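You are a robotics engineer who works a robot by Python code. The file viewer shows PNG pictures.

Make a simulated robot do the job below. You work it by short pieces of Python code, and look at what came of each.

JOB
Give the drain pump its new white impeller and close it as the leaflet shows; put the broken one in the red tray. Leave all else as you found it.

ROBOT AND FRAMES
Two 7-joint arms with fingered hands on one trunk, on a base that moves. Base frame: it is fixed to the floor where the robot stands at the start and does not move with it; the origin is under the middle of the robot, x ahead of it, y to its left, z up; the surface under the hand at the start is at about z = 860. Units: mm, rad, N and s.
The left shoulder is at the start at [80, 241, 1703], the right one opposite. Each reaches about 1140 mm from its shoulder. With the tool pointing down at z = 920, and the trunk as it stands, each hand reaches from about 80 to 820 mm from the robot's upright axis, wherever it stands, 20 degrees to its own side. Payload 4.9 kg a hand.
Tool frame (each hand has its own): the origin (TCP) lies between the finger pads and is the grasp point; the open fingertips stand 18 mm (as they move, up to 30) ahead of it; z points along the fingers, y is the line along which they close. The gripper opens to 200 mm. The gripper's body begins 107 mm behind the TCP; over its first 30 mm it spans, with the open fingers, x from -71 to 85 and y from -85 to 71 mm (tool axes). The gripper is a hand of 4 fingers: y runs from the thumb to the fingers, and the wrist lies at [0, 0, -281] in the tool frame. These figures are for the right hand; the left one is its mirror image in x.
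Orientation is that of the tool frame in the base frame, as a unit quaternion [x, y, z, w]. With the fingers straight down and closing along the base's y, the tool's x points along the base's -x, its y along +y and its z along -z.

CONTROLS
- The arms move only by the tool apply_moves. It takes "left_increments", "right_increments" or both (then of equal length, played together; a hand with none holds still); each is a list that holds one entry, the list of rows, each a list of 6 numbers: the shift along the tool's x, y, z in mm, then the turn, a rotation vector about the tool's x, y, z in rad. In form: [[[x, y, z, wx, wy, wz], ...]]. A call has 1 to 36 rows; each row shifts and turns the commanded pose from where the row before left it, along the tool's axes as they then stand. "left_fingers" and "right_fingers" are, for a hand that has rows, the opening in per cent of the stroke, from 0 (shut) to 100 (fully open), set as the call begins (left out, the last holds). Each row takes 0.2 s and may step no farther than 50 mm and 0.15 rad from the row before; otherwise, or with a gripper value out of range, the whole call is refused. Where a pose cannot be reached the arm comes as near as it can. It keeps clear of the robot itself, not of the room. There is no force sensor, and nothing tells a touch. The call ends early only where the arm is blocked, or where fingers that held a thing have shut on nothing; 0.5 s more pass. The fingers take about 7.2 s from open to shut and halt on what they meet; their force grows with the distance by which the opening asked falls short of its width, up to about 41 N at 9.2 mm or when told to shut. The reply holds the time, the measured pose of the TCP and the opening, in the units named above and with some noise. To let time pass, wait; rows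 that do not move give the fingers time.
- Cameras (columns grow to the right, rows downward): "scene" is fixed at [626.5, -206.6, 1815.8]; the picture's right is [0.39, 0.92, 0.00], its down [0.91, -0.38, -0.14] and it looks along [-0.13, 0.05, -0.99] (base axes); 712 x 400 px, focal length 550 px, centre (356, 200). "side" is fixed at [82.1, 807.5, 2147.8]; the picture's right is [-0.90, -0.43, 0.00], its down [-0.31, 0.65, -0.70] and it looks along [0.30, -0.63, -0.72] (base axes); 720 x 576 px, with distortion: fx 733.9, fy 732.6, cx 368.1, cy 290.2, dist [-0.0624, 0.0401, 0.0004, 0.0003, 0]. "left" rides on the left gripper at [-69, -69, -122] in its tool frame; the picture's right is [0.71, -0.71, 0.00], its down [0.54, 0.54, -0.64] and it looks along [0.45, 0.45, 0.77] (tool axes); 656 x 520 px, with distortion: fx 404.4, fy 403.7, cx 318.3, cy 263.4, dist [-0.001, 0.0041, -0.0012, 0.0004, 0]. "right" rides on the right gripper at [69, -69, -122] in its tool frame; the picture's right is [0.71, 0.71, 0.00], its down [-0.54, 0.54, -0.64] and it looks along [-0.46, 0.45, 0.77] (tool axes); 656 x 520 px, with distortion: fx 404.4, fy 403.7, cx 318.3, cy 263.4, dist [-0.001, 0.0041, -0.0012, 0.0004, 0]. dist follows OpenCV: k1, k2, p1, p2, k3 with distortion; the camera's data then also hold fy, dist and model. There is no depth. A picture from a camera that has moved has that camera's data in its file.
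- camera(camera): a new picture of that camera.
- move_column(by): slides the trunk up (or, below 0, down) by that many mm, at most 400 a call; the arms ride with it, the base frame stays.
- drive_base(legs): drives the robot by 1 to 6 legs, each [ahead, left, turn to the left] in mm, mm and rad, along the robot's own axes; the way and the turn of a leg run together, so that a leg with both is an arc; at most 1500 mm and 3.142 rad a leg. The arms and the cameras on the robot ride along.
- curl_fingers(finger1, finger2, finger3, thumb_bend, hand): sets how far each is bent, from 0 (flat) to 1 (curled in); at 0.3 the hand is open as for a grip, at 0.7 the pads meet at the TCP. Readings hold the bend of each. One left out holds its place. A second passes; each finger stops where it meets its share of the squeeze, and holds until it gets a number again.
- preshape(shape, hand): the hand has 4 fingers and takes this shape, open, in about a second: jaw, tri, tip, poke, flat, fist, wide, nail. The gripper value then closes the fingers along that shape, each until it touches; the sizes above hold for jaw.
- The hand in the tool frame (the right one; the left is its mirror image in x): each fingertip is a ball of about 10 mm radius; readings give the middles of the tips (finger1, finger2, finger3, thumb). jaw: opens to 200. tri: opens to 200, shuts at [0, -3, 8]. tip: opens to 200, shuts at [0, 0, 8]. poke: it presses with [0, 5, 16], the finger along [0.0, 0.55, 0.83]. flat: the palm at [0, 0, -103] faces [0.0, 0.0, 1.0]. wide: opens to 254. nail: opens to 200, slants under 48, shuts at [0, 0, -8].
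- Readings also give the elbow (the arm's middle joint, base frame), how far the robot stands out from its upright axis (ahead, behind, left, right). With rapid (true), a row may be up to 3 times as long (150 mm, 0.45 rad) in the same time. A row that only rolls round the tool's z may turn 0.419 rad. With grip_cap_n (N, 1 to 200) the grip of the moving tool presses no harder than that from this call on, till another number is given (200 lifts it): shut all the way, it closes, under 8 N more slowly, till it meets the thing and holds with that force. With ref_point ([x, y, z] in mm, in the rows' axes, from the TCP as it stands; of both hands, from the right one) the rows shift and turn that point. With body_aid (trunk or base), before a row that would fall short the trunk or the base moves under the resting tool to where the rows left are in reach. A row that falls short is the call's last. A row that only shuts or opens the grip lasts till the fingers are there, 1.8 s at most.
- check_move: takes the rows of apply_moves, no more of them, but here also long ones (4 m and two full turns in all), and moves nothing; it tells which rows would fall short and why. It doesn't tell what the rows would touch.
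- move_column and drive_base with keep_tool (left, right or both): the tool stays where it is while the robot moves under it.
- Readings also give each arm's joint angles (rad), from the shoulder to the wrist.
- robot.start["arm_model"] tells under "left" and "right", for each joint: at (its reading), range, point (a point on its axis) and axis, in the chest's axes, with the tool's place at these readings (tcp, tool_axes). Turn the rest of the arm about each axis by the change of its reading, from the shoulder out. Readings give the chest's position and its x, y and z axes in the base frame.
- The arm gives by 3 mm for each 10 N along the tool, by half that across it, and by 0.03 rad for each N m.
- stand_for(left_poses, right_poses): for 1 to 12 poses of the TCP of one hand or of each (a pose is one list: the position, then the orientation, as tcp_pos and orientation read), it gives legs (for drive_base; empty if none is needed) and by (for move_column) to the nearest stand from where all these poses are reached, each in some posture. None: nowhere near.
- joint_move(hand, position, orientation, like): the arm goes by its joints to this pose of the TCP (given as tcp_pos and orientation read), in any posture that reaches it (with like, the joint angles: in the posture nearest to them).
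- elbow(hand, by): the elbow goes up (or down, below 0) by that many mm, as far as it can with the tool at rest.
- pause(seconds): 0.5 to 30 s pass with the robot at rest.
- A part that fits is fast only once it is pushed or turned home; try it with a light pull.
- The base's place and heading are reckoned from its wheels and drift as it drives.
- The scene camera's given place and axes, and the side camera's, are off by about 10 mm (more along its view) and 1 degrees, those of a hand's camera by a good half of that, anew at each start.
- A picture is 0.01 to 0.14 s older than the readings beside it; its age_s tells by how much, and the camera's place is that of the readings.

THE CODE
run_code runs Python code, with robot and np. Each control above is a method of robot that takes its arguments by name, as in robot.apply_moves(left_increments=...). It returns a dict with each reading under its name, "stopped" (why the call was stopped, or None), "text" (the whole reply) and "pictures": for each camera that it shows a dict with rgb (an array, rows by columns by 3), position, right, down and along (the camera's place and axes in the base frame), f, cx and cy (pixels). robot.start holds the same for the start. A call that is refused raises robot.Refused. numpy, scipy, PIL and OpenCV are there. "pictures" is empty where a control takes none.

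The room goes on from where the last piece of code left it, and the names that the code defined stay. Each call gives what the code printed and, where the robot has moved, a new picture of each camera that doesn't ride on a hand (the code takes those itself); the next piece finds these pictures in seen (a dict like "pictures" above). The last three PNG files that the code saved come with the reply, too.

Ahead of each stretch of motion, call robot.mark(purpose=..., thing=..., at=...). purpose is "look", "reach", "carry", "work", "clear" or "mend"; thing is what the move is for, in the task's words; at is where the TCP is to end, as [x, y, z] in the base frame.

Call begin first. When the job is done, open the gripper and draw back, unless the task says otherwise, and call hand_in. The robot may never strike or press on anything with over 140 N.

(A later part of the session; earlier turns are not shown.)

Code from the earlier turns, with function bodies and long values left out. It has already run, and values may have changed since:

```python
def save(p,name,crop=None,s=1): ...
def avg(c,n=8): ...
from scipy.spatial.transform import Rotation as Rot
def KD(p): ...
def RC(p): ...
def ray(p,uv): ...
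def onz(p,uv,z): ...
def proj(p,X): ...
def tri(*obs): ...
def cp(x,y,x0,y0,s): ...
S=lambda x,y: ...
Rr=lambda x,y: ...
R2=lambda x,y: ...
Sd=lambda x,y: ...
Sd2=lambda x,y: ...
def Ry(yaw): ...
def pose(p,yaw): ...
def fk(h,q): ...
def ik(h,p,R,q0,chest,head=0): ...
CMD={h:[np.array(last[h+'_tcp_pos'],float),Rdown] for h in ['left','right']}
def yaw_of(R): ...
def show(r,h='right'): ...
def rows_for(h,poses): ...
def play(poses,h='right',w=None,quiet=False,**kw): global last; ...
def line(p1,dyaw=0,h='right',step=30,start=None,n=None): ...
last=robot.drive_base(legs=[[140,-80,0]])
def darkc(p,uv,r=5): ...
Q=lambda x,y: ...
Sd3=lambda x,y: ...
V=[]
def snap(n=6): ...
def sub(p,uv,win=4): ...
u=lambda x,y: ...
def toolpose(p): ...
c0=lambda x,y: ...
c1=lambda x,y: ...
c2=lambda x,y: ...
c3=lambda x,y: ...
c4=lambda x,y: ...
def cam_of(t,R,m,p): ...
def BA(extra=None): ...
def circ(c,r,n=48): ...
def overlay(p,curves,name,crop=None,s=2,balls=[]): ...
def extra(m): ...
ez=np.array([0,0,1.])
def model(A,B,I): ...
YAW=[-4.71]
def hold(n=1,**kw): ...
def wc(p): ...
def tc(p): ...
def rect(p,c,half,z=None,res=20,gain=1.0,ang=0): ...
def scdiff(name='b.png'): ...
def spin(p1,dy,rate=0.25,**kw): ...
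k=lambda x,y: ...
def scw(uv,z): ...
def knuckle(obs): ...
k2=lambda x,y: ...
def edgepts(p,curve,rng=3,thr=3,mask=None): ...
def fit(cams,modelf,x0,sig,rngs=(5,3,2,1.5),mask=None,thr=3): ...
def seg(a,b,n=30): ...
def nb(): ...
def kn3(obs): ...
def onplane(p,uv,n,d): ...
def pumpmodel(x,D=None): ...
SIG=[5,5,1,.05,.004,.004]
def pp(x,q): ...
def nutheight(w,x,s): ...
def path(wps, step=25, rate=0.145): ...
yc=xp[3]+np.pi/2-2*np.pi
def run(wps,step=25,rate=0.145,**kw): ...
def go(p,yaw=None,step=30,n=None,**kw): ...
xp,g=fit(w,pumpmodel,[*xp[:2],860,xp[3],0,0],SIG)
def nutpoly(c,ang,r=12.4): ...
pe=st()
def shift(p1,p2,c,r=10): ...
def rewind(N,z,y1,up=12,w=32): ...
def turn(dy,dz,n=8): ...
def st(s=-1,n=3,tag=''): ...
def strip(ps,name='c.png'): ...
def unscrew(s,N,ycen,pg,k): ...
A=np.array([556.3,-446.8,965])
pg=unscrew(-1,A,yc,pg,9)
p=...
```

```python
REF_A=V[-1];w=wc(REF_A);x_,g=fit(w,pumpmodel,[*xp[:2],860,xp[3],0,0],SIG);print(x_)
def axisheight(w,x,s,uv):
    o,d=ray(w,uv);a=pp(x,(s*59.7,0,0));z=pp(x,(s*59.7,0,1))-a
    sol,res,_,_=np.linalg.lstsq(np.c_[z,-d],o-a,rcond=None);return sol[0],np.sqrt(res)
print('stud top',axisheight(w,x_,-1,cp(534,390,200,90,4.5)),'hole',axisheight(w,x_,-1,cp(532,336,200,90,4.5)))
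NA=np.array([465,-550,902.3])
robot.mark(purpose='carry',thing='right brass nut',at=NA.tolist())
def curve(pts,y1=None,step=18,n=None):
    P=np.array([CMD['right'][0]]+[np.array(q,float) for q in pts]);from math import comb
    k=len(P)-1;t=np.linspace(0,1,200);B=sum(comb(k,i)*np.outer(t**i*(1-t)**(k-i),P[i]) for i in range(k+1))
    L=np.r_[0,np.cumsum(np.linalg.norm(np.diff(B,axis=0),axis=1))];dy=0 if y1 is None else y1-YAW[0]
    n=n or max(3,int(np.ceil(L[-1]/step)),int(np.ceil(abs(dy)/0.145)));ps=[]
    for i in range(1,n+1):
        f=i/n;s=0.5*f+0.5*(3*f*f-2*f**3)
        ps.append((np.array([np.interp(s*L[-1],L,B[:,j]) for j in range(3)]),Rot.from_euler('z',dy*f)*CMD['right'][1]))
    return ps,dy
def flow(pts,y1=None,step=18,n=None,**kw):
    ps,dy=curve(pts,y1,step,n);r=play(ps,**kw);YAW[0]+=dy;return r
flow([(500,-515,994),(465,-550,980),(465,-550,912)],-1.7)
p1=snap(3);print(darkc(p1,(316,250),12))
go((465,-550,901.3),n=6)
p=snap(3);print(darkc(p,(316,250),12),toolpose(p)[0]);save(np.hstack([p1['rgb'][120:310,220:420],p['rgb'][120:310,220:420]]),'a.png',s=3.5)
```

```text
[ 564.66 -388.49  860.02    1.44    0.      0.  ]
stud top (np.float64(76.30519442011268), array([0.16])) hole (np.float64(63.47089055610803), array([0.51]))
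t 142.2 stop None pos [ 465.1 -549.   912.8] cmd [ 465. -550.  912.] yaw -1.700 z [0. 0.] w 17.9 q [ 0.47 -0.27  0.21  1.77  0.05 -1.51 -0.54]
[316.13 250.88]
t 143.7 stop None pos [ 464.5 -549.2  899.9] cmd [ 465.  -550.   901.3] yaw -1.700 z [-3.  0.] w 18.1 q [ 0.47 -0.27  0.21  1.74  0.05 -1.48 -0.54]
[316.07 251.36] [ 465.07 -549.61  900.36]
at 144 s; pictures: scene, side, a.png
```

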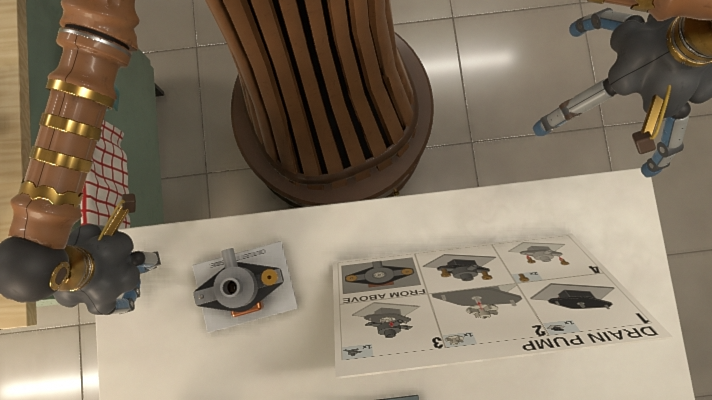

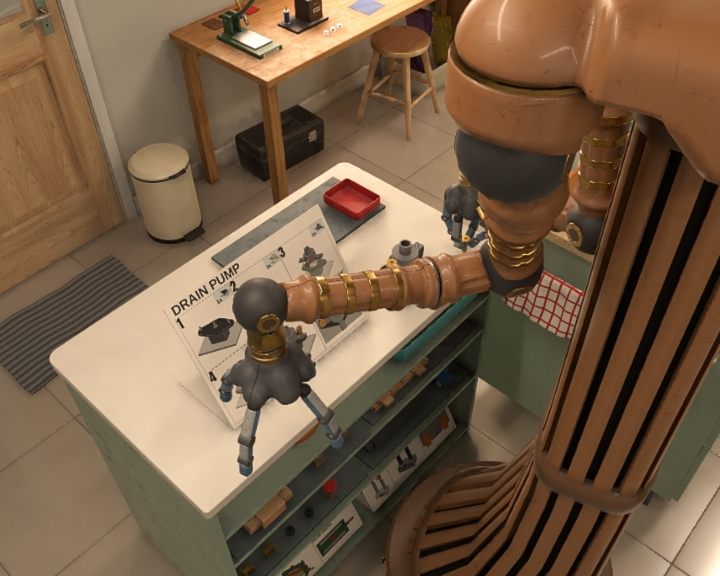

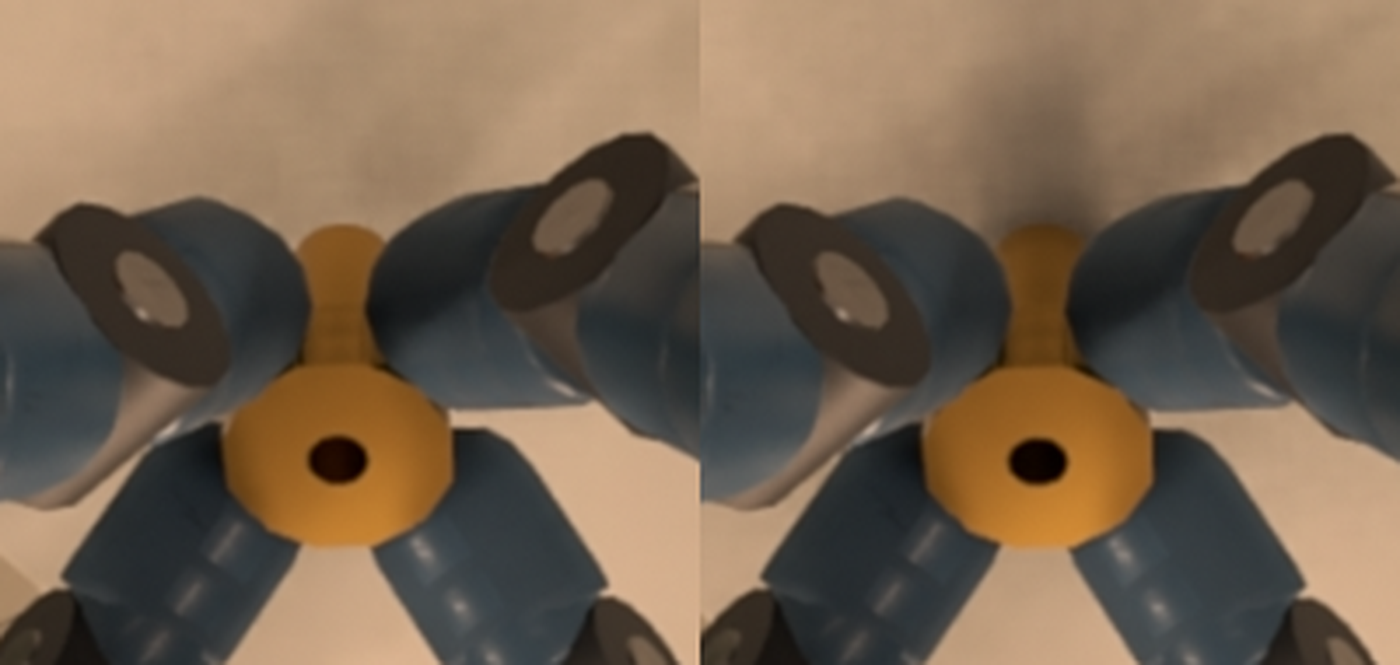

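```python
print(shift(p1,p,(316,262),16),shift(p1,p,(316,187),7))
go((465,-550,900.0),n=2)
p2=snap(3);print(shift(p1,p2,(316,262),16),shift(p1,p2,(316,187),7),toolpose(p2)[0])
```

```text
(array([-0.12,  0.38]), 0.995) (array([ 2.  , -2.88]), 0.83)
t 144.2 stop None pos [ 464.8 -549.1  899.9] cmd [ 465. -550.  900.] yaw -1.701 z [0. 0.] w 18.1 q [ 0.46 -0.27  0.21  1.74  0.05 -1.48 -0.54]
(array([0.  , 0.62]), 0.992) (array([ 0.88, -2.5 ]), 0.832) [ 465.23 -549.35  900.2 ]
at 144 s; pictures: scene, side
```

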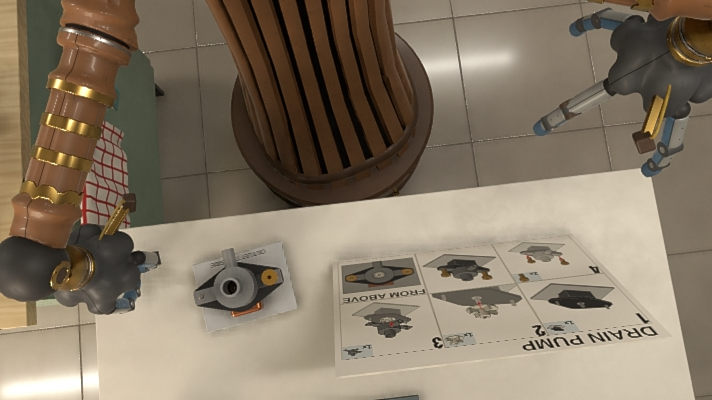

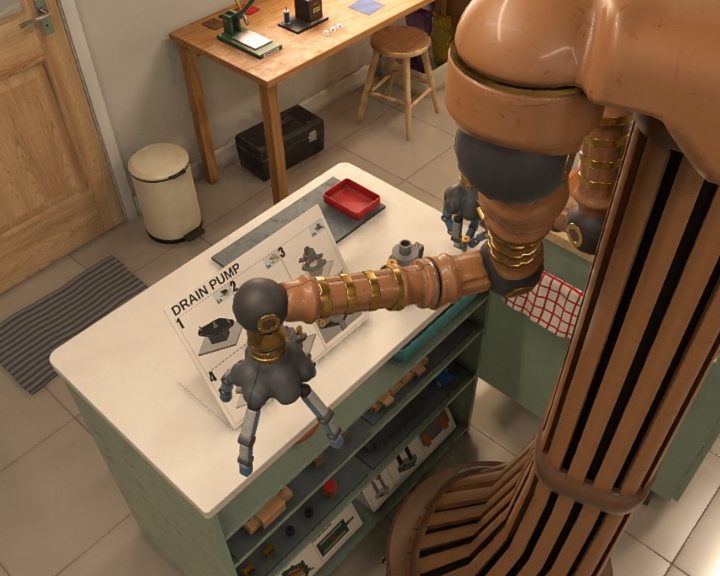

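```python
robot.mark(purpose='clear',thing='right brass nut',at=[465,-550,930])
hold(w=34)
p=snap(3);ia=p
go((465,-550,930),step=10);p=snap(3);ib=p
h=darkc(p,proj(wc(p),(465,-549.5,900.5))[0],10);NA=onz(wc(p),h,900.5);print(NA,onz(wc(ia),darkc(ia,(316,250),12),900.5))
xp=np.array([564.9,-388.3,860,1.431,0,0]);B=pp(xp,(59.7,0,104.3));ycB=xp[3]-np.pi/2
robot.mark(purpose='reach',thing='left brass nut of the drain pump',at=[B[0],B[1],967])
flow([(465,-550,1030),(510,-470,1015),(B[0],B[1],1035),(B[0],B[1],985)],ycB-np.pi/3,step=22,w=32)
p=st(1,6);save(np.hstack([ia['rgb'][120:310,220:420],ib['rgb'][120:310,220:420]]),'a.png',s=3);overlay(wc(p),pumpmodel(p['xp']),'b.png',None,1.6)
```

```text
t 145.3 stop None pos [ 464.8 -548.   898.4] cmd [ 465. -550.  900.] yaw -1.700 z [0. 0.] w 32.7 q [ 0.47 -0.27  0.21  1.74  0.05 -1.48 -0.54]
t 146.3 stop None pos [ 464.6 -548.4  929.3] cmd [ 465. -550.  930.] yaw -1.700 z [-2. -1.] w 32.4 q [ 0.46 -0.28  0.21  1.82  0.06 -1.55 -0.54]
[ 466.11 -549.29  900.5 ] [ 465.64 -548.37  900.5 ]
t 149.8 stop None pos [ 573.4 -327.8  986.4] cmd [ 573.22 -329.18  985.  ] yaw -1.191 z [-3. -1.] w 31.9 q [ 0.18 -0.24 -0.13  1.93 -0.03 -1.7  -0.44]
 t 149.8 lag [ 0.  4. -3.] [0.8 0.8 1. ] swirl -0.4 w 31.9 pump [ 565.  -389.2  859.8] [1431.  -11.    4.] 0.72 h 105.98 res 0.36 nut-tcp [ -0.2  -0.5 -21. ]
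at 150 s; pictures: scene, side, a.png, b.png
```

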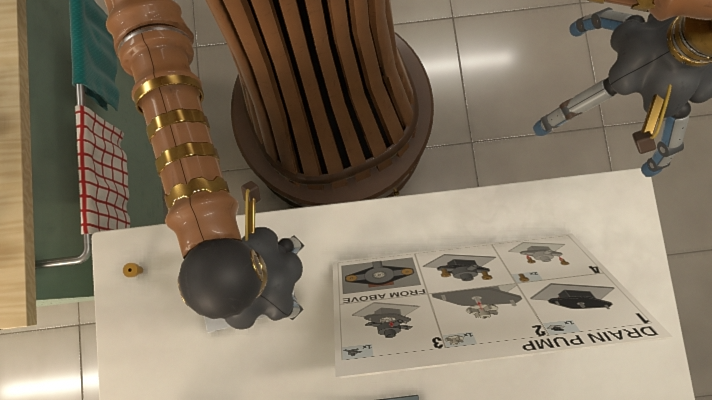

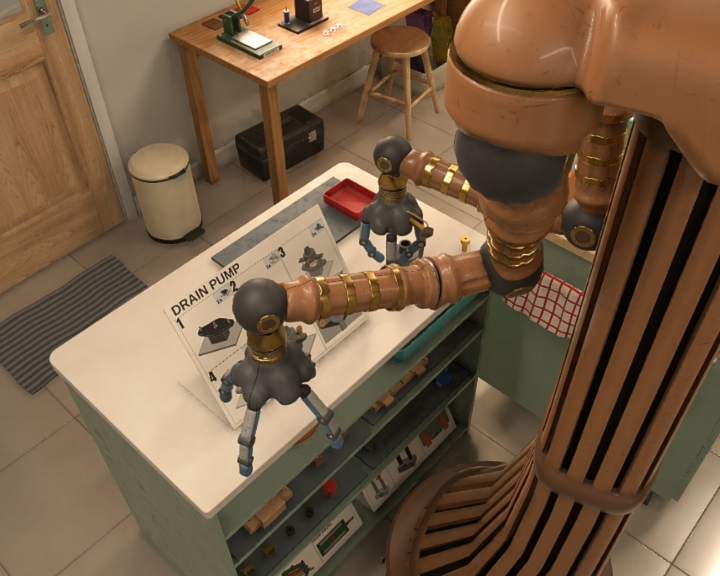

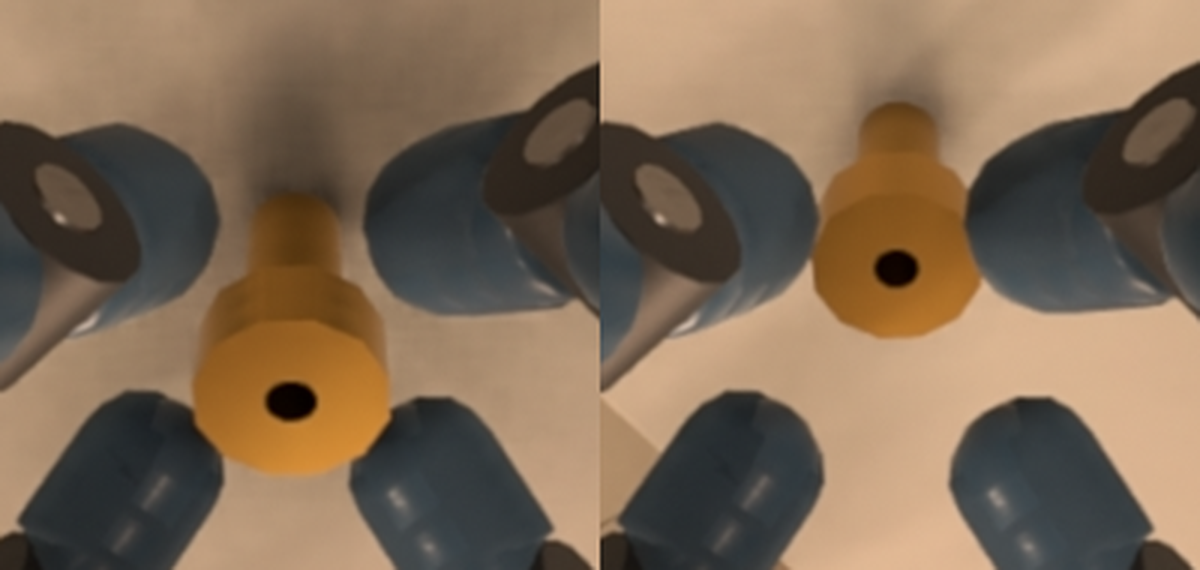

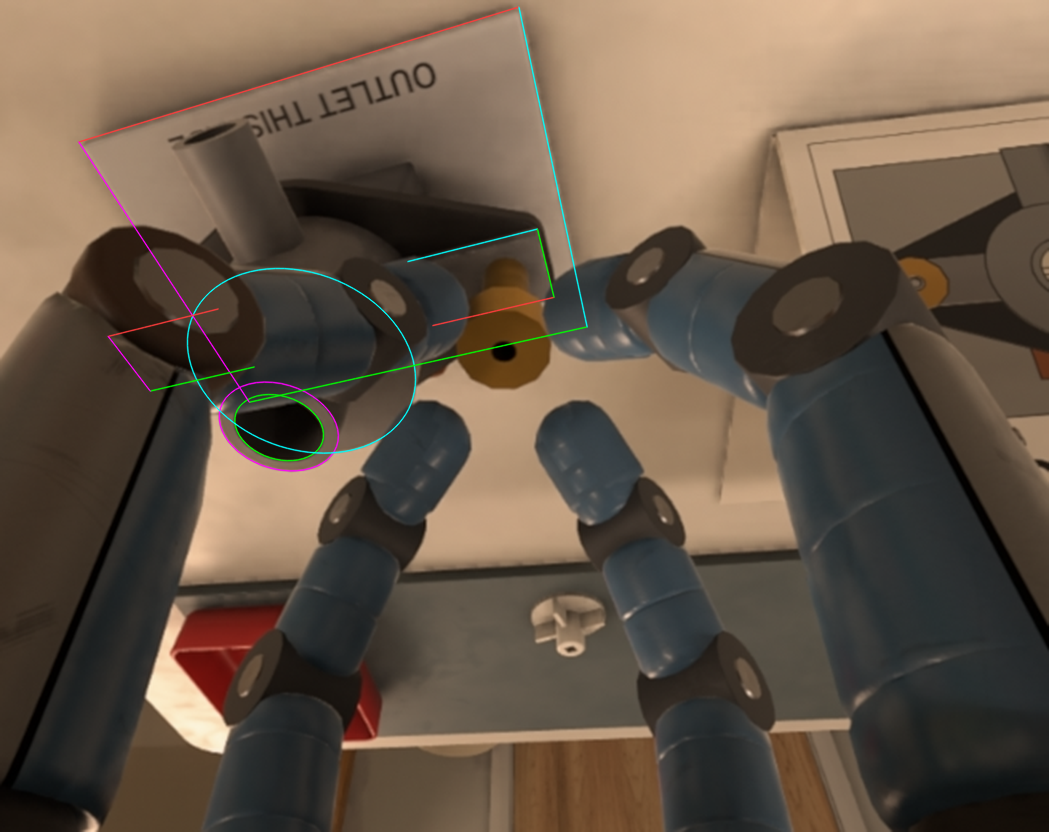

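```python
CMD['right'][0]=CMD['right'][0]+[0.4,0.8,0.3]
B=np.array([573.6,-328.9,965])
go((*B[:2],975),ycB-np.pi/4,n=2,quiet=True);go((*B[:2],966.5),n=2,quiet=True)
p0=st(1,tag='open')
robot.mark(purpose='work',thing='left brass nut of the drain pump',at=[573.6,-329,967])
hold(w=0,grip_cap_n=15,quiet=True);pa=st(1,tag='grip')
go(CMD['right'][0],YAW[0]+0.4,n=4,quiet=True);pb=st(1,tag='t1')
go(CMD['right'][0],YAW[0]+0.3,n=3,quiet=True);pc=st(1,tag='t2')
strip([p0,pa,pb,pc])
```

```text
open t 151.5 lag [-2.  1. -0.] [ 0.2 -0.7 -0.4] swirl -0.4 w 31.9 pump [ 565.4 -389.4  859.1] [1430.  -12.    6.] 0.83 h 105.50 res 0.42 nut-tcp [ 0.7  0.6 -2.2]
grip t 152.7 lag [-2.  1. -0.] [-0.2 -0.9 -0.3] swirl 0.7 w 16.7 pump [ 565.5 -388.9  858.8] [1449.   -8.    6.] 0.58 h 106.77 res 0.44 nut-tcp [ 0.   1.  -1.1]
t1 t 154.0 lag [ 2.  7. -1.] [ 0.6 -0.7 -0.1] swirl 0.7 w 16.2 pump [ 567.1 -388.3  858.6] [1453.   -4.   -4.] 0.61 h 106.87 res 0.77 nut-tcp [-0.5  1.  -1.2]
t2 t 155.1 lag [0. 7. 1.] [ 0.1 -1.4  0.2] swirl -0.1 w 16.1 pump [ 565.2 -388.8  859.4] [1441.   -7.    8.] 0.73 h 105.42 res 0.70 nut-tcp [-0.   1.4 -2.3]
at 155 s; pictures: scene, side, c.png
```

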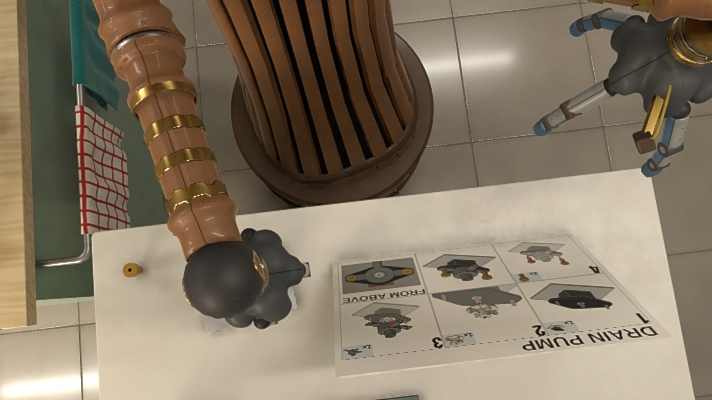

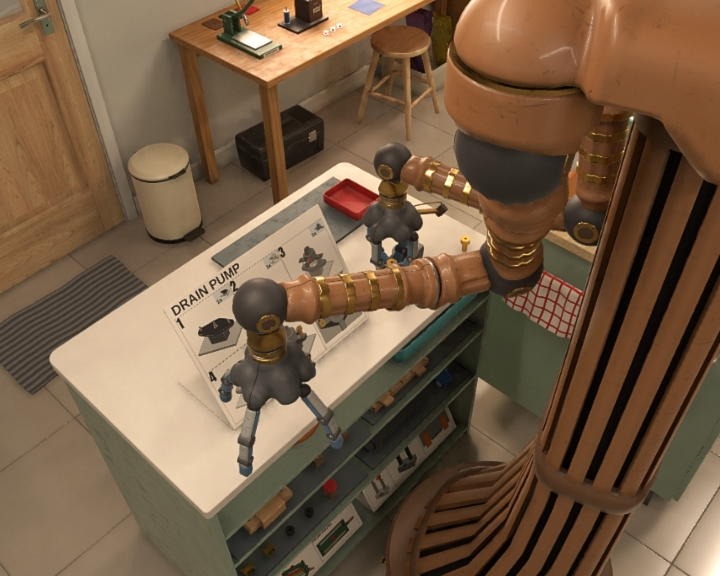

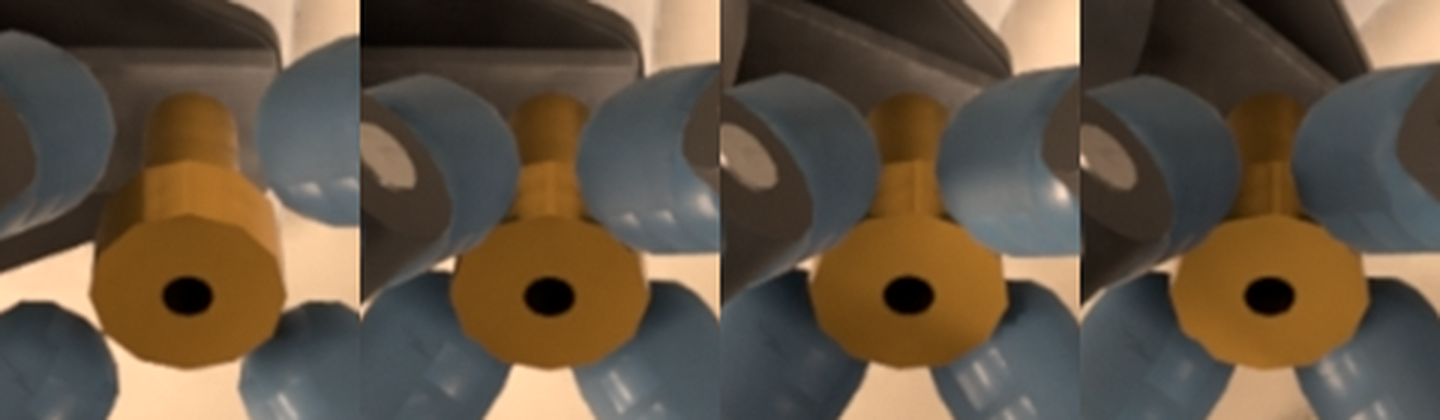

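```python
def st(s=-1,n=3,tag='',quiet=False):
    p=snap(n);t,R=toolpose(p);w=wc(p)
    x_,g=fit(w,pumpmodel,[*xp[:2],860,xp[3],0,0],[5,5,1,.05,.002,.002],rngs=(6,3,1.5));p['xp']=x_
    hh=nutheight(w,x_,s);N=pp(x_,(s*59.7,0,hh[0]));p['N']=N;p['h']=hh[0];T=p['tips'];p['sw']=(T[0,1]-T[1,0]-T[2,1])/3;p['d']=N-t;p['lag']=t-CMD['right'][0]
    p['hole']=darkc(p,(316,248),12)
    if not quiet: print(tag,'t',last['time_s'],'lag',((Rot.from_matrix(R)*CMD['right'][1].inv()).as_rotvec()*1000).round(0),p['lag'].round(1),'sw %.1f'%p['sw'],'w',p['w'],'pump',x_[:3].round(1),(x_[3:]*1000).round(0),'%.2f h %.2f res %.2f'%(g,hh[0],hh[1][0]),'nut-tcp',p['d'].round(1),p['hole'].round(1))
    return p
def unscrew(s,N,ycen,k,S):
    for i in range(k):
        dy=ycen+np.pi/3-YAW[0];turn(dy,2.0,n=int(np.ceil(dy/0.27)));p=st(s,tag='end ');S['z']+=0.33;S['n']+=1
        he,S['he']=S.get('he'),p['h']
        if (he and p['h']-he>1.2) or abs(p['sw'])>4.5 or np.linalg.norm(p['xp'][:2]-xp[:2])>4: print('check');return p
        rewind(N,S['z'],ycen-np.pi/3)
        CMD['right'][0]=CMD['right'][0]+0.4*(np.array(last['right_tcp_pos'])-CMD['right'][0])
        hold(w=0,grip_cap_n=12,quiet=True);pg=st(s,tag='grip')
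        if np.linalg.norm(pg['d'][:2])>2.2 or abs(pg['sw'])>3: print('check');return pg
    return pg
SB={'z':966.7,'n':0};B=np.array([573.7,-329.0,965])
pg=unscrew(1,B,ycB,6,SB);strip(V[-4:])
```

```text
end  t 156.5 lag [-3.  3.  6.] [ 0.7 -0.6 -1.1] sw 0.3 w 15.6 pump [ 565.7 -388.3  860.6] [1432.   -8.   -0.] 0.65 h 104.26 res 0.37 nut-tcp [-0.4  1.2 -3. ] [318.  248.2]
grip t 161.0 lag [ 5.  4. -1.] [ 0.1 -1.4 -0.6] sw -0.3 w 16.7 pump [ 565.  -388.7  860.1] [1432.  -10.   -2.] 0.65 h 106.11 res 0.78 nut-tcp [-0.5  1.5 -0.5] [317.5 247.4]
end  t 163.0 lag [1. 2. 5.] [ 0.7 -0.  -1.9] sw -0.1 w 16.1 pump [ 566.  -387.8  859.9] [1441.   -9.   -2.] 0.72 h 104.61 res 0.08 nut-tcp [-0.7  1.1 -3. ] [317.5 248.1]
grip t 167.8 lag [ 0.  1. -0.] [-0.5 -1.3 -0.7] sw -0.5 w 20.3 pump [ 564.7 -389.9  859.2] [1432.  -11.    5.] 0.71 h 106.24 res 0.32 nut-tcp [ 0.3  0.8 -2. ] [317.8 247.2]
end  t 169.8 lag [0. 4. 8.] [ 0.   0.6 -1.1] sw -0.1 w 19.7 pump [ 565.5 -387.5  860.7] [1438.   -5.   -1.] 0.66 h 104.99 res 0.16 nut-tcp [-0.5  0.6 -2.9] [317.8 247.2]
grip t 174.5 lag [5. 3. 1.] [ 0.2 -0.4 -0.9] sw 0.9 w 19.4 pump [ 565.1 -389.4  857.9] [1431.   -9.   10.] 0.78 h 106.31 res 0.24 nut-tcp [ 0.3  0.6 -3.2] [317.4 245.4]
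end  t 176.6 lag [1. 3. 7.] [ 0.7  0.8 -0.7] sw 0.6 w 19.4 pump [ 566.5 -388.2  861.2] [1437.   -9.   -2.] 0.63 h 105.22 res 0.05 nut-tcp [-0.5  0.6 -3.2] [317.3 246.6]
grip t 181.3 lag [-0.  2.  0.] [ 0.3  0.2 -0.4] sw -0.0 w 17.6 pump [ 565.3 -388.6  858.9] [1431.  -10.    4.] 0.68 h 106.83 res 0.50 nut-tcp [ 0.3  0.5 -2.3] [316.7 246.8]
end  t 183.3 lag [-1.  2.  6.] [-0.5 -0.4 -0.4] sw 0.4 w 17.5 pump [ 565.  -388.9  860.9] [1441.  -11.   -1.] 0.68 h 105.58 res 0.17 nut-tcp [-0.5  1.  -3.6] [316.9 246.9]
grip t 188.1 lag [-2.  1. -1.] [-0.5 -1.3  0.4] sw 0.1 w 22.5 pump [ 564.4 -389.3  859.8] [1436.   -4.    6.] 0.81 h 106.87 res 0.43 nut-tcp [ 0.2  0.5 -3.3] [316.8 245.1]
end  t 190.2 lag [-1.  0.  5.] [-0.5  0.3 -1.5] sw 0.1 w 21.8 pump [ 565.1 -388.1  860.2] [1442.   -9.   -4.] 0.69 h 105.95 res 0.21 nut-tcp [-0.5  0.7 -4.1] [316.8 245.3]
grip t 194.5 lag [1. 5. 2.] [ 0.2 -1.1 -0.5] sw 0.0 w 20.2 pump [ 564.3 -390.5  859.4] [1440.   -9.    8.] 0.64 h 107.83 res 0.21 nut-tcp [-0.9  0.5 -1.8] [316.1 245.5]
at 195 s; pictures: scene, side, c.png
```

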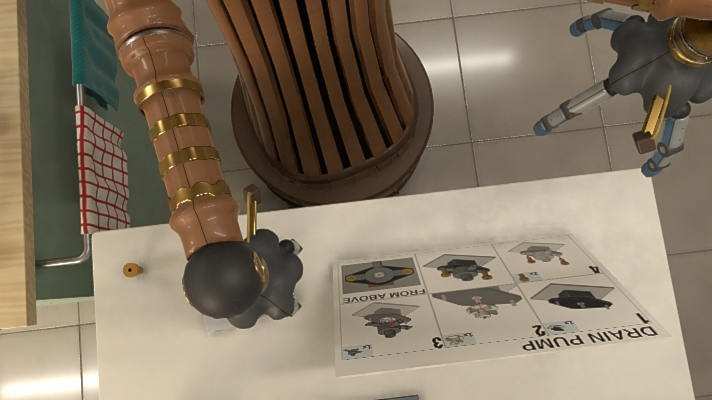

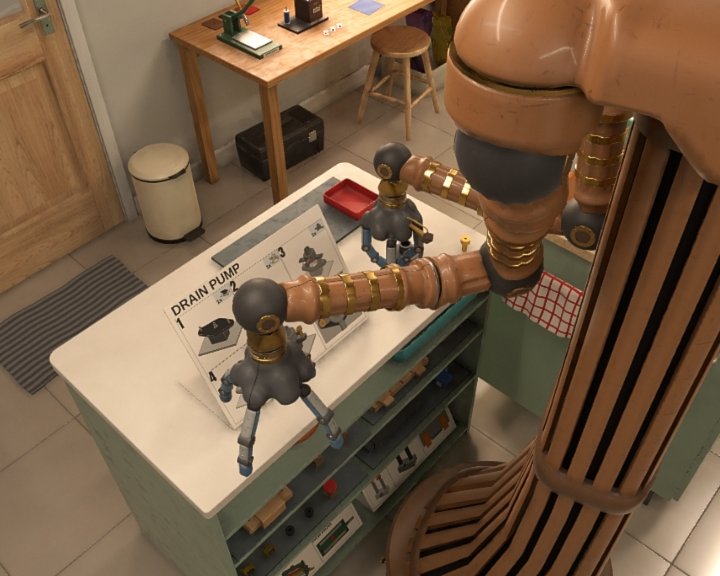

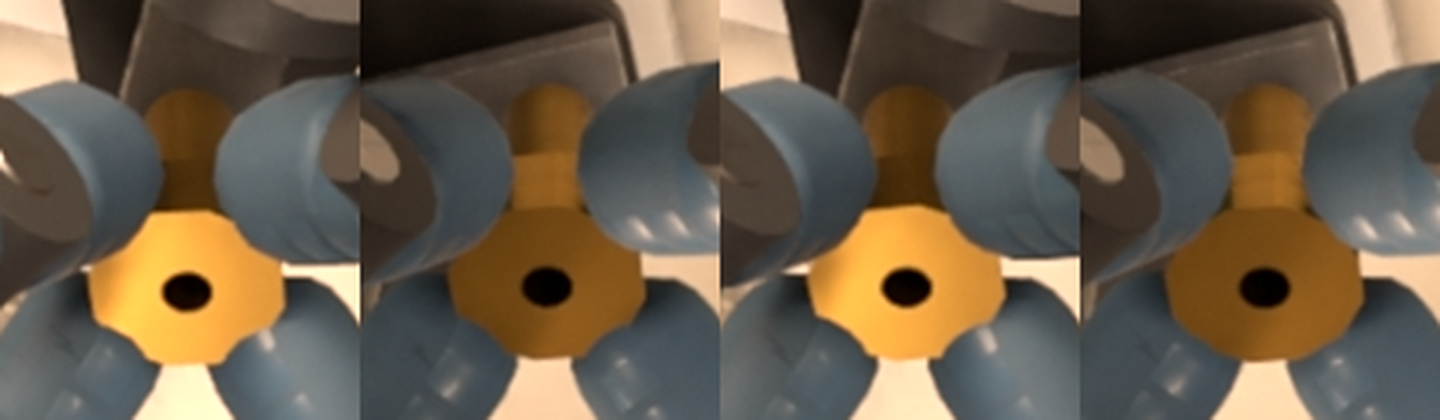

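```python
SB['z']-=1.2
pg=unscrew(1,B,ycB,9,SB);strip(V[-4:]);print(SB)
```

```text
end  t 196.6 lag [ 0. -1.  6.] [ 0.6  1.1 -1.8] sw 0.2 w 19.4 pump [ 566.4 -388.1  860.2] [1435.   -6.   -5.] 0.68 h 106.20 res 0.13 nut-tcp [-0.3  0.2 -3. ] [316.7 246.2]
grip t 201.5 lag [ 1.  3. -1.] [ 0.3  0.1 -0.2] sw -0.5 w 16.8 pump [ 565.3 -387.8  861.1] [1429.  -16.  -14.] 0.53 h 109.47 res 0.80 nut-tcp [-1.8  1.7  2.2] [316.3 249.2]
check
{'z': 967.8100000000003, 'n': 7, 'he': np.float64(106.19797407015753)}
at 201 s; pictures: scene, side, c.png
```

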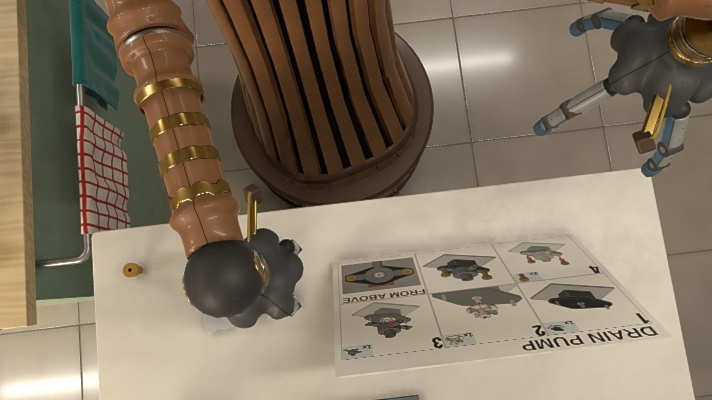

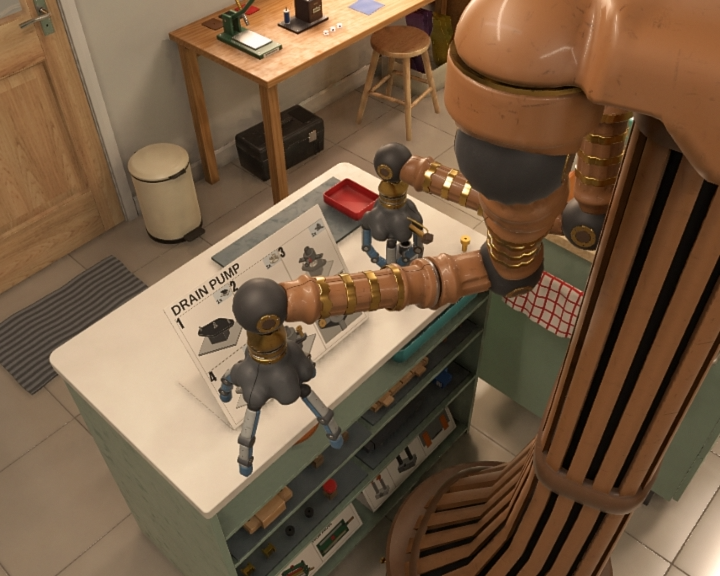

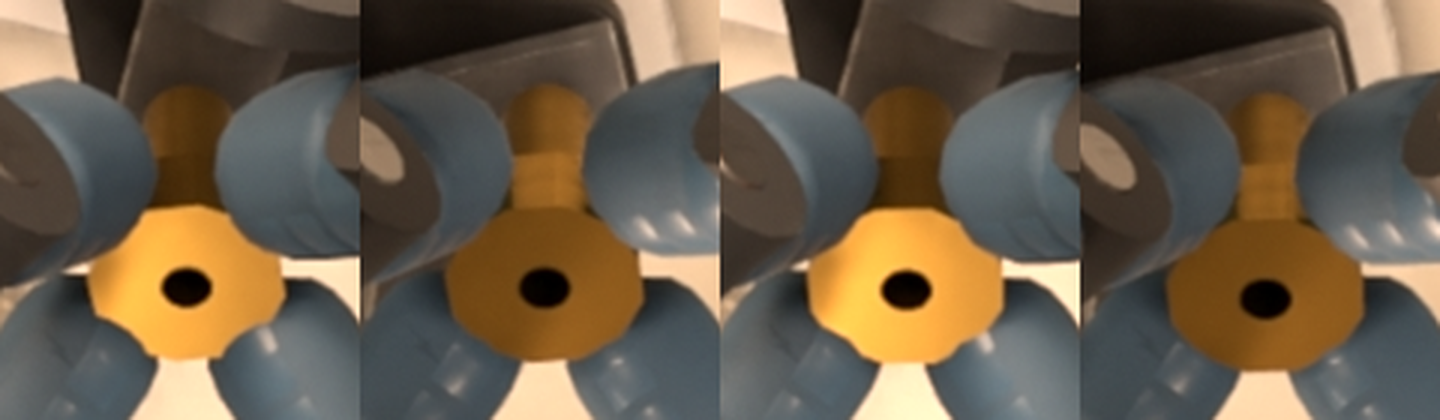

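```python
def unscrew(s,N,ycen,k,S):
    for i in range(k):
        dy=ycen+np.pi/3-YAW[0];turn(dy,2.0,n=int(np.ceil(dy/0.27)));p=st(s,tag='end ');S['z']+=0.33;S['n']+=1
        he,S['he']=S.get('he'),p['h']
        if (he and p['h']-he>1.2) or abs(p['sw'])>4.5 or np.linalg.norm(p['xp'][:2]-xp[:2])>4: print('check');return p
        rewind(N,S['z'],ycen-np.pi/3)
        CMD['right'][0]=CMD['right'][0]+0.4*(np.array(last['right_tcp_pos'])-CMD['right'][0])
        hold(w=0,grip_cap_n=12,quiet=True);pg=st(s,quiet=True);print('  grip',pg['hole'],pg['sw'],pg['w'])
        if np.abs(pg['hole']-[316.3,248]).max()>5 or abs(pg['sw'])>3: print('check');return pg
    return pg
pg=unscrew(1,B,ycB,8,SB);strip(V[-4:]);print(SB)
```

```text
end  t 203.5 lag [2. 1. 6.] [ 0.3 -0.2 -1.4] sw 0.1 w 16.6 pump [ 566.1 -388.3  860.3] [1436.  -10.   -3.] 0.70 h 106.54 res 0.05 nut-tcp [-0.3  0.9 -2.1] [316.7 249. ]
  grip [314.24 248.32] 0.13333333333333333 19.2
end  t 210.3 lag [-0.  6.  3.] [-0.2  0.5 -1.4] sw -0.1 w 19.4 pump [ 565.8 -387.2  860.5] [1430.   -9.   -1.] 0.63 h 106.83 res 0.09 nut-tcp [ 0.3  0.8 -2.2] [315.4 248.5]
  grip [317.8  250.01] -0.13333333333333333 18.7
end  t 217.4 lag [-1.  2.  6.] [ 0.8 -0.1 -1.6] sw 0.2 w 18.0 pump [ 565.8 -388.1  860. ] [1438.  -10.   -2.] 0.69 h 107.16 res 0.01 nut-tcp [-0.8  1.4 -1.8] [318.1 250.7]
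  grip [316.76 247.49] -0.16666666666666666 17.5
end  t 225.0 lag [ 0.  6. -3.] [ 0.8  0.6 -0.7] sw -0.2 w 17.5 pump [ 566.  -387.8  860.6] [1439.   -9.   -3.] 0.62 h 107.54 res 0.09 nut-tcp [-0.6  0.9 -2.8] [317.3 247.8]
  grip [317.24 247.93] -0.3666666666666667 20.3
end  t 232.5 lag [1. 2. 9.] [-0.4  1.1 -2. ] sw -0.3 w 19.8 pump [ 565.3 -388.   860.5] [1443.  -11.   -4.] 0.63 h 107.81 res 0.18 nut-tcp [-0.7  0.4 -2. ] [317.7 248.4]
  grip [314.81 250.62] 0.5333333333333333 20.8
end  t 239.8 lag [4. 6. 2.] [-0.4 -1.  -0.1] sw 0.3 w 20.3 pump [ 564.9 -388.2  860.7] [1434.   -8.   -1.] 0.69 h 109.02 res 0.64 nut-tcp [-0.5  2.  -1.8] [315.4 251.8]
check
{'z': 969.7900000000005, 'n': 13, 'he': np.float64(109.01897336400154)}
at 240 s; pictures: scene, side, c.png
```

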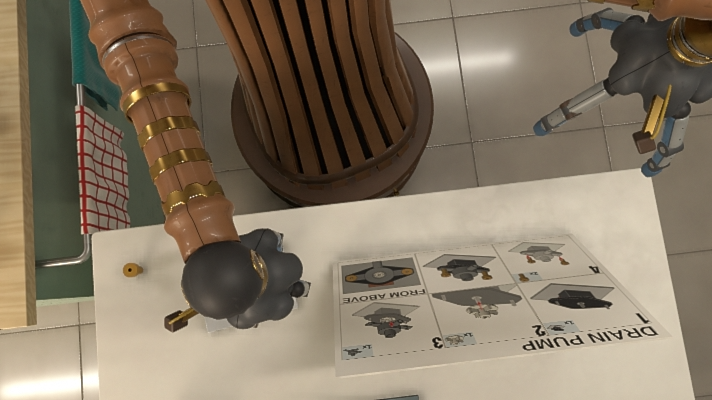

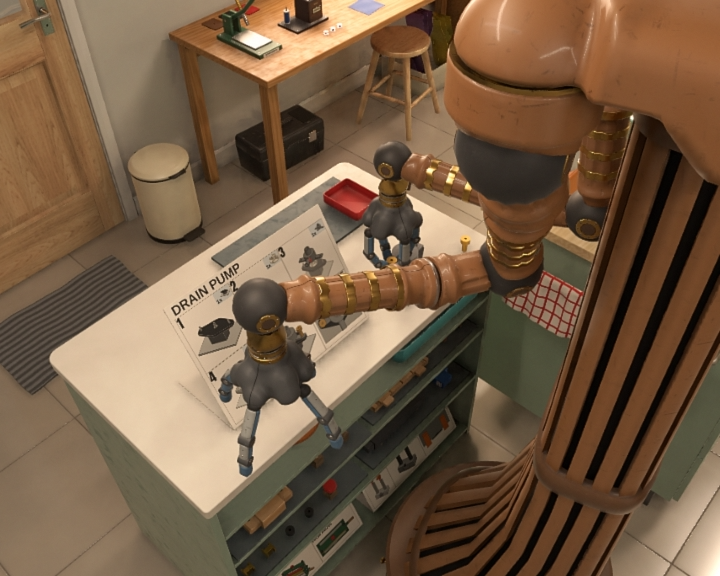

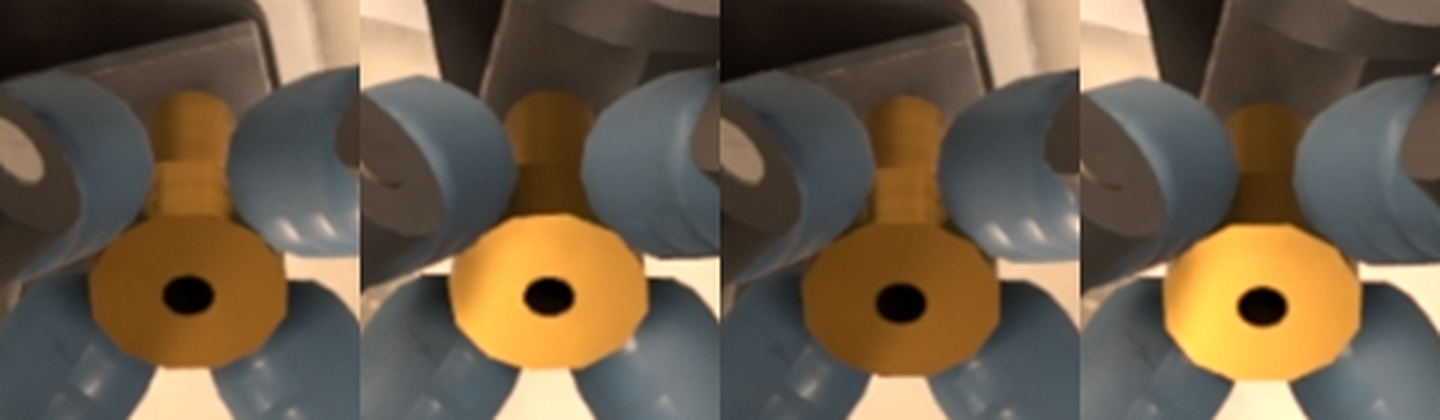

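```python
robot.mark(purpose='carry',thing='left brass nut',at=[550,-575,901])
pz=V[-1]
go(CMD['right'][0]+[0,0,3],n=3);p=st(1)
assert p['h']>pz['h']+1.8
go(CMD['right'][0]+[0,0,21],step=7);p=snap();REF_B=p;print(darkc(p,(316,250),12))
save(p,'a.png',(200,90,440,310),4.5)
```

```text
t 240.7 stop None pos [ 573.  -328.6  973.3] cmd [ 573.86 -329.12  974.16] yaw 0.907 z [-8.  3.] w 20.2 q [-0.11 -0.23  0.11  1.9   0.03 -1.67 -2.47]
 t 240.7 lag [4. 7. 1.] [-0.2  0.1 -0.6] sw -0.2 w 20.2 pump [ 564.9 -387.8  860.3] [1439.  -11.   -2.] 0.69 h 112.45 res 1.34 nut-tcp [-1.1  1.6 -1.4] [315.1 251.8]
t 241.8 stop None pos [ 573.6 -327.8  994.9] cmd [ 573.86 -329.12  995.16] yaw 0.909 z [-4.  3.] w 19.7 q [-0.11 -0.23  0.11  1.95  0.03 -1.72 -2.47]
[315.55 252.76]
at 242 s; pictures: scene, side, a.png
```

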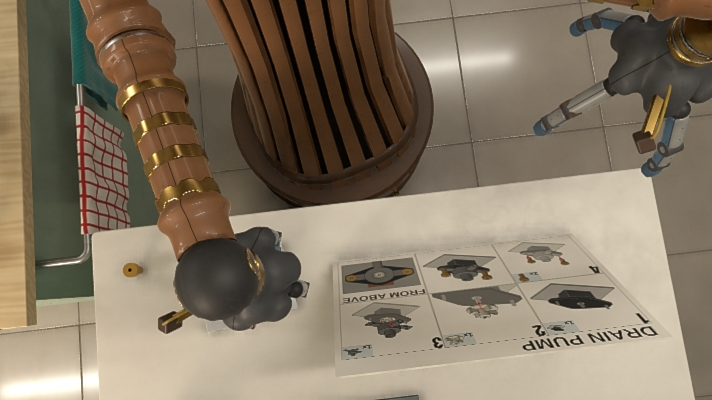

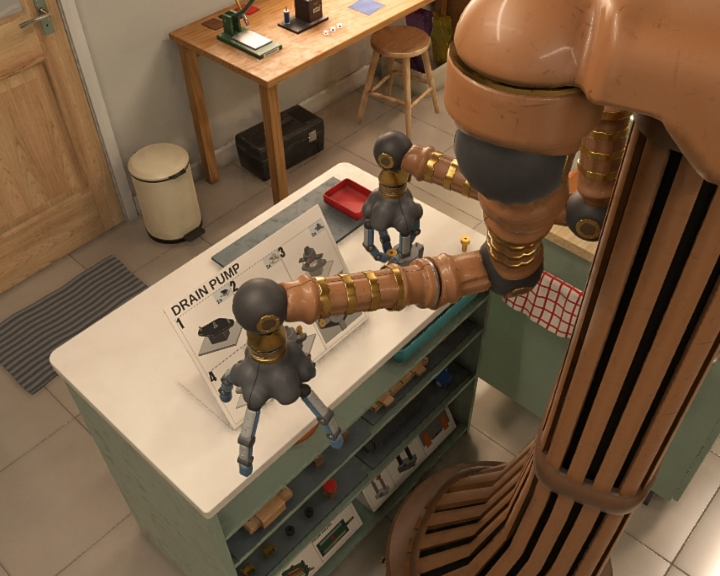

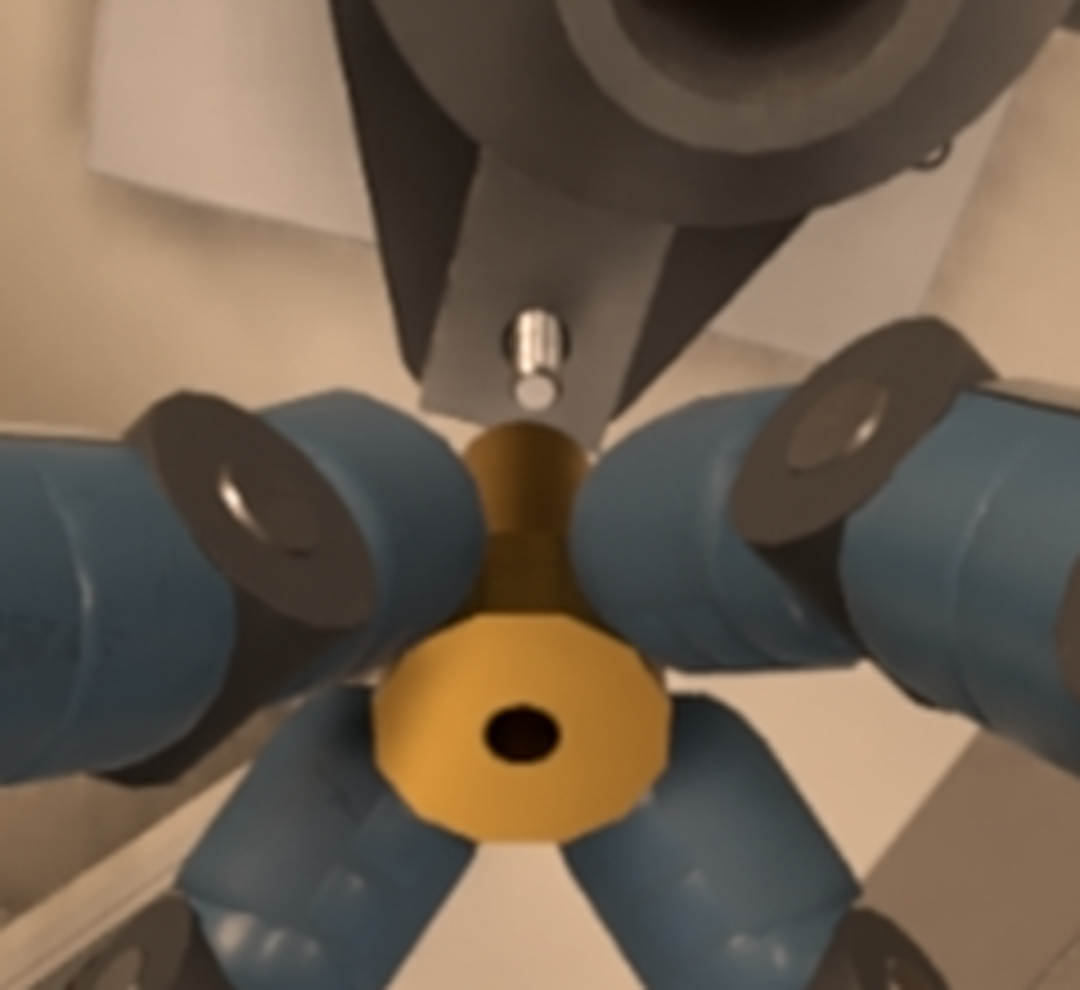

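```python
ps,dy=curve([(574,-329,1060),(560,-470,1060),(550,-575,1030),(550,-575,912)],-0.9,step=20)
print([np.round(a[0]) for a in ps[:9]])
flow([(574,-329,1075),(560,-470,1060),(550,-575,1030),(550,-575,912)],-0.9,step=20)
p1=snap(3);print(darkc(p1,(316,250),12),toolpose(p1)[0])
go((550,-575,899.0),n=6)
p2=snap(3);print(shift(p1,p2,(316,262),16),toolpose(p2)[0]);strip([p1,p2])
```

```text
[array([ 574., -331., 1006.]), array([ 573., -337., 1018.]), array([ 572., -350., 1028.]), array([ 570., -367., 1036.]), array([ 568., -386., 1041.]), array([ 566., -408., 1043.]), array([ 564., -430., 1043.]), array([ 562., -453., 1040.]), array([ 560., -476., 1035.])]
t 246.6 stop None pos [ 548.5 -575.3  910. ] cmd [ 550. -575.  912.] yaw -0.898 z [-3. -1.] w 19.7 q [ 0.27 -0.09  0.35  1.61  0.03 -1.52 -1.29]
[315.19 252.75] [ 549.19 -575.35  910.35]
t 248.3 stop None pos [ 549.4 -575.4  898.6] cmd [ 550. -575.  899.] yaw -0.898 z [-4. -3.] w 19.8 q [ 0.27 -0.09  0.35  1.58  0.03 -1.5  -1.29]
(array([0., 1.]), 0.993) [ 550.95 -575.03  898.92]
at 248 s; pictures: scene, side, c.png
```

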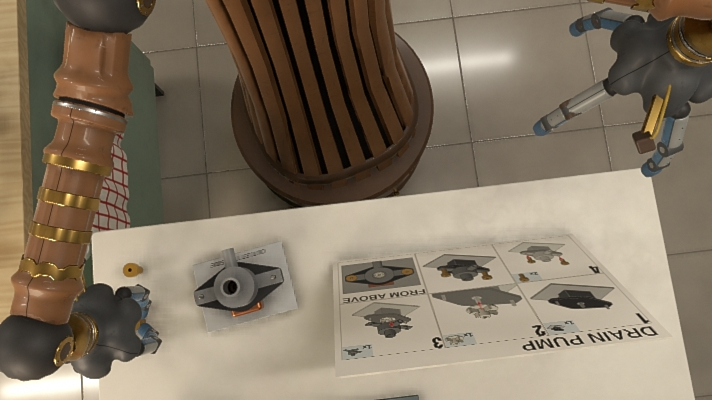

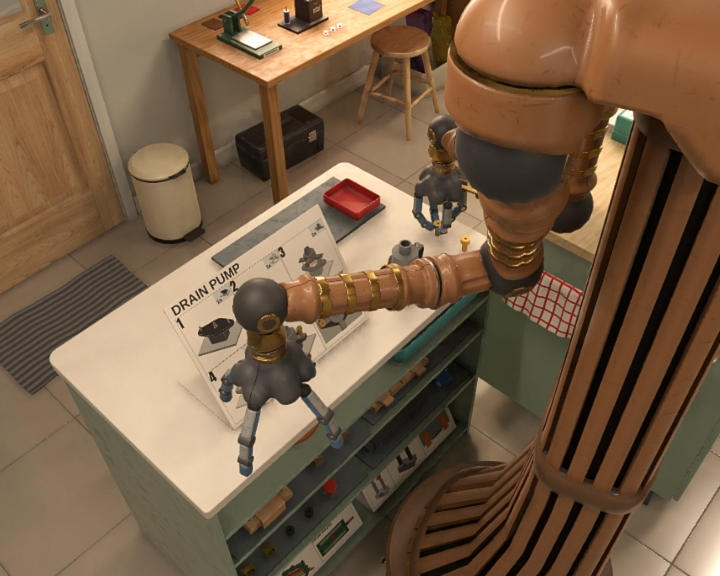

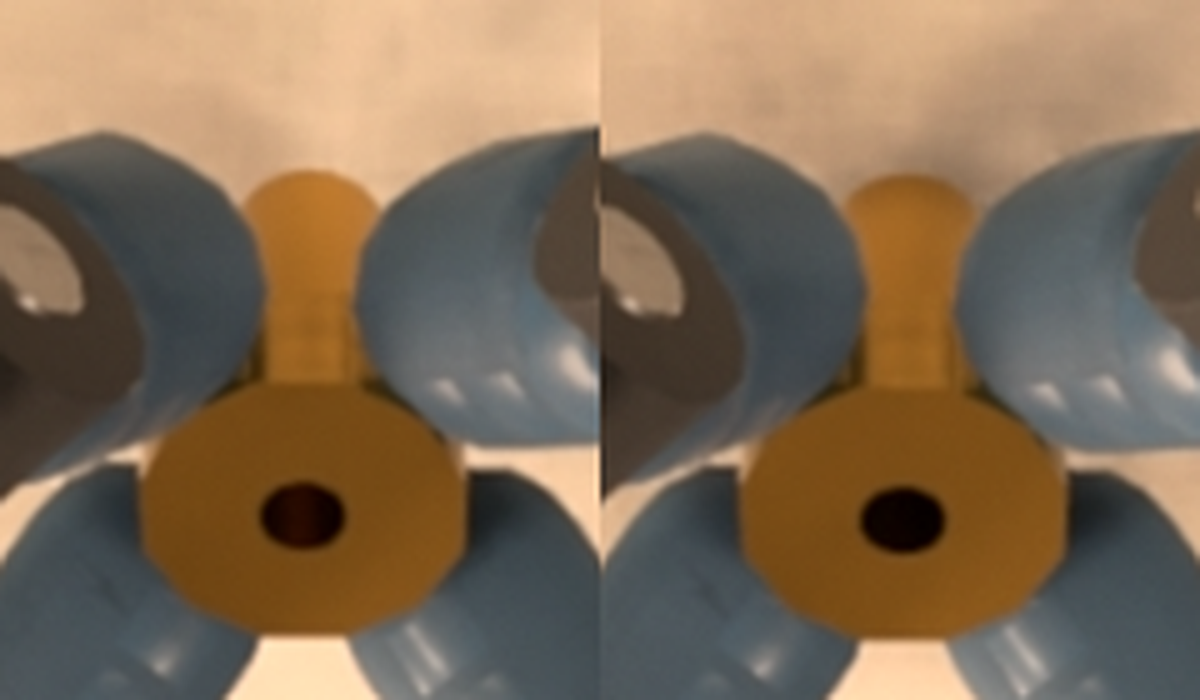

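```python
robot.mark(purpose='clear',thing='left brass nut',at=[550,-575,930])
hold(w=34)
ia=snap(3)
go((550,-575,930),step=10);ib=snap(3)
h=darkc(ib,proj(wc(ib),(550,-575,900.5))[0],10);NB=onz(wc(ib),h,900.5);print(NB,onz(wc(ia),darkc(ia,(316,250),12),900.5))
CMD['right'][0]=CMD['right'][0]+0.7*(toolpose(ib)[0]-CMD['right'][0])
robot.mark(purpose='reach',thing='pump cover',at=[565,-388,951])
yC=xp[3]-1.25*np.pi
flow([(550,-575,1020),(555,-500,1010),(565,-388.3,1005)],yC,step=20,w=78)
p=snap();w=wc(p);x_,g=fit(w,pumpmodel,xp,SIG);print(x_[:3],x_[3:]*1000,g,toolpose(p)[0])
strip([ia,ib],'a.png');overlay(w,pumpmodel(x_),'b.png',None,1.6);COV0=p
```

```text
t 249.5 stop None pos [ 549.7 -573.3  897.7] cmd [ 550. -575.  899.] yaw -0.898 z [-3. -1.] w 33.3 q [ 0.27 -0.08  0.35  1.57  0.03 -1.49 -1.3 ]
t 250.9 stop None pos [ 550.9 -574.3  930.1] cmd [ 550. -575.  930.] yaw -0.898 z [-3. -1.] w 33.3 q [ 0.27 -0.09  0.35  1.66  0.03 -1.57 -1.29]
[ 551.46 -575.53  900.5 ] [ 550.77 -574.47  900.5 ]
t 254.5 stop None pos [ 564.  -388.4 1002.3] cmd [ 565.  -388.3 1005. ] yaw -2.494 z [-4.  1.] w 78.3 q [ 0.32 -0.24 -0.1   1.97 -0.02 -1.74  0.7 ]
[ 565.59 -387.89  859.14] [1433.      1.07   -4.7 ] 0.7898832684824902 [ 564.97 -388.96 1002.74]
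at 255 s; pictures: scene, side, a.png, b.png
```

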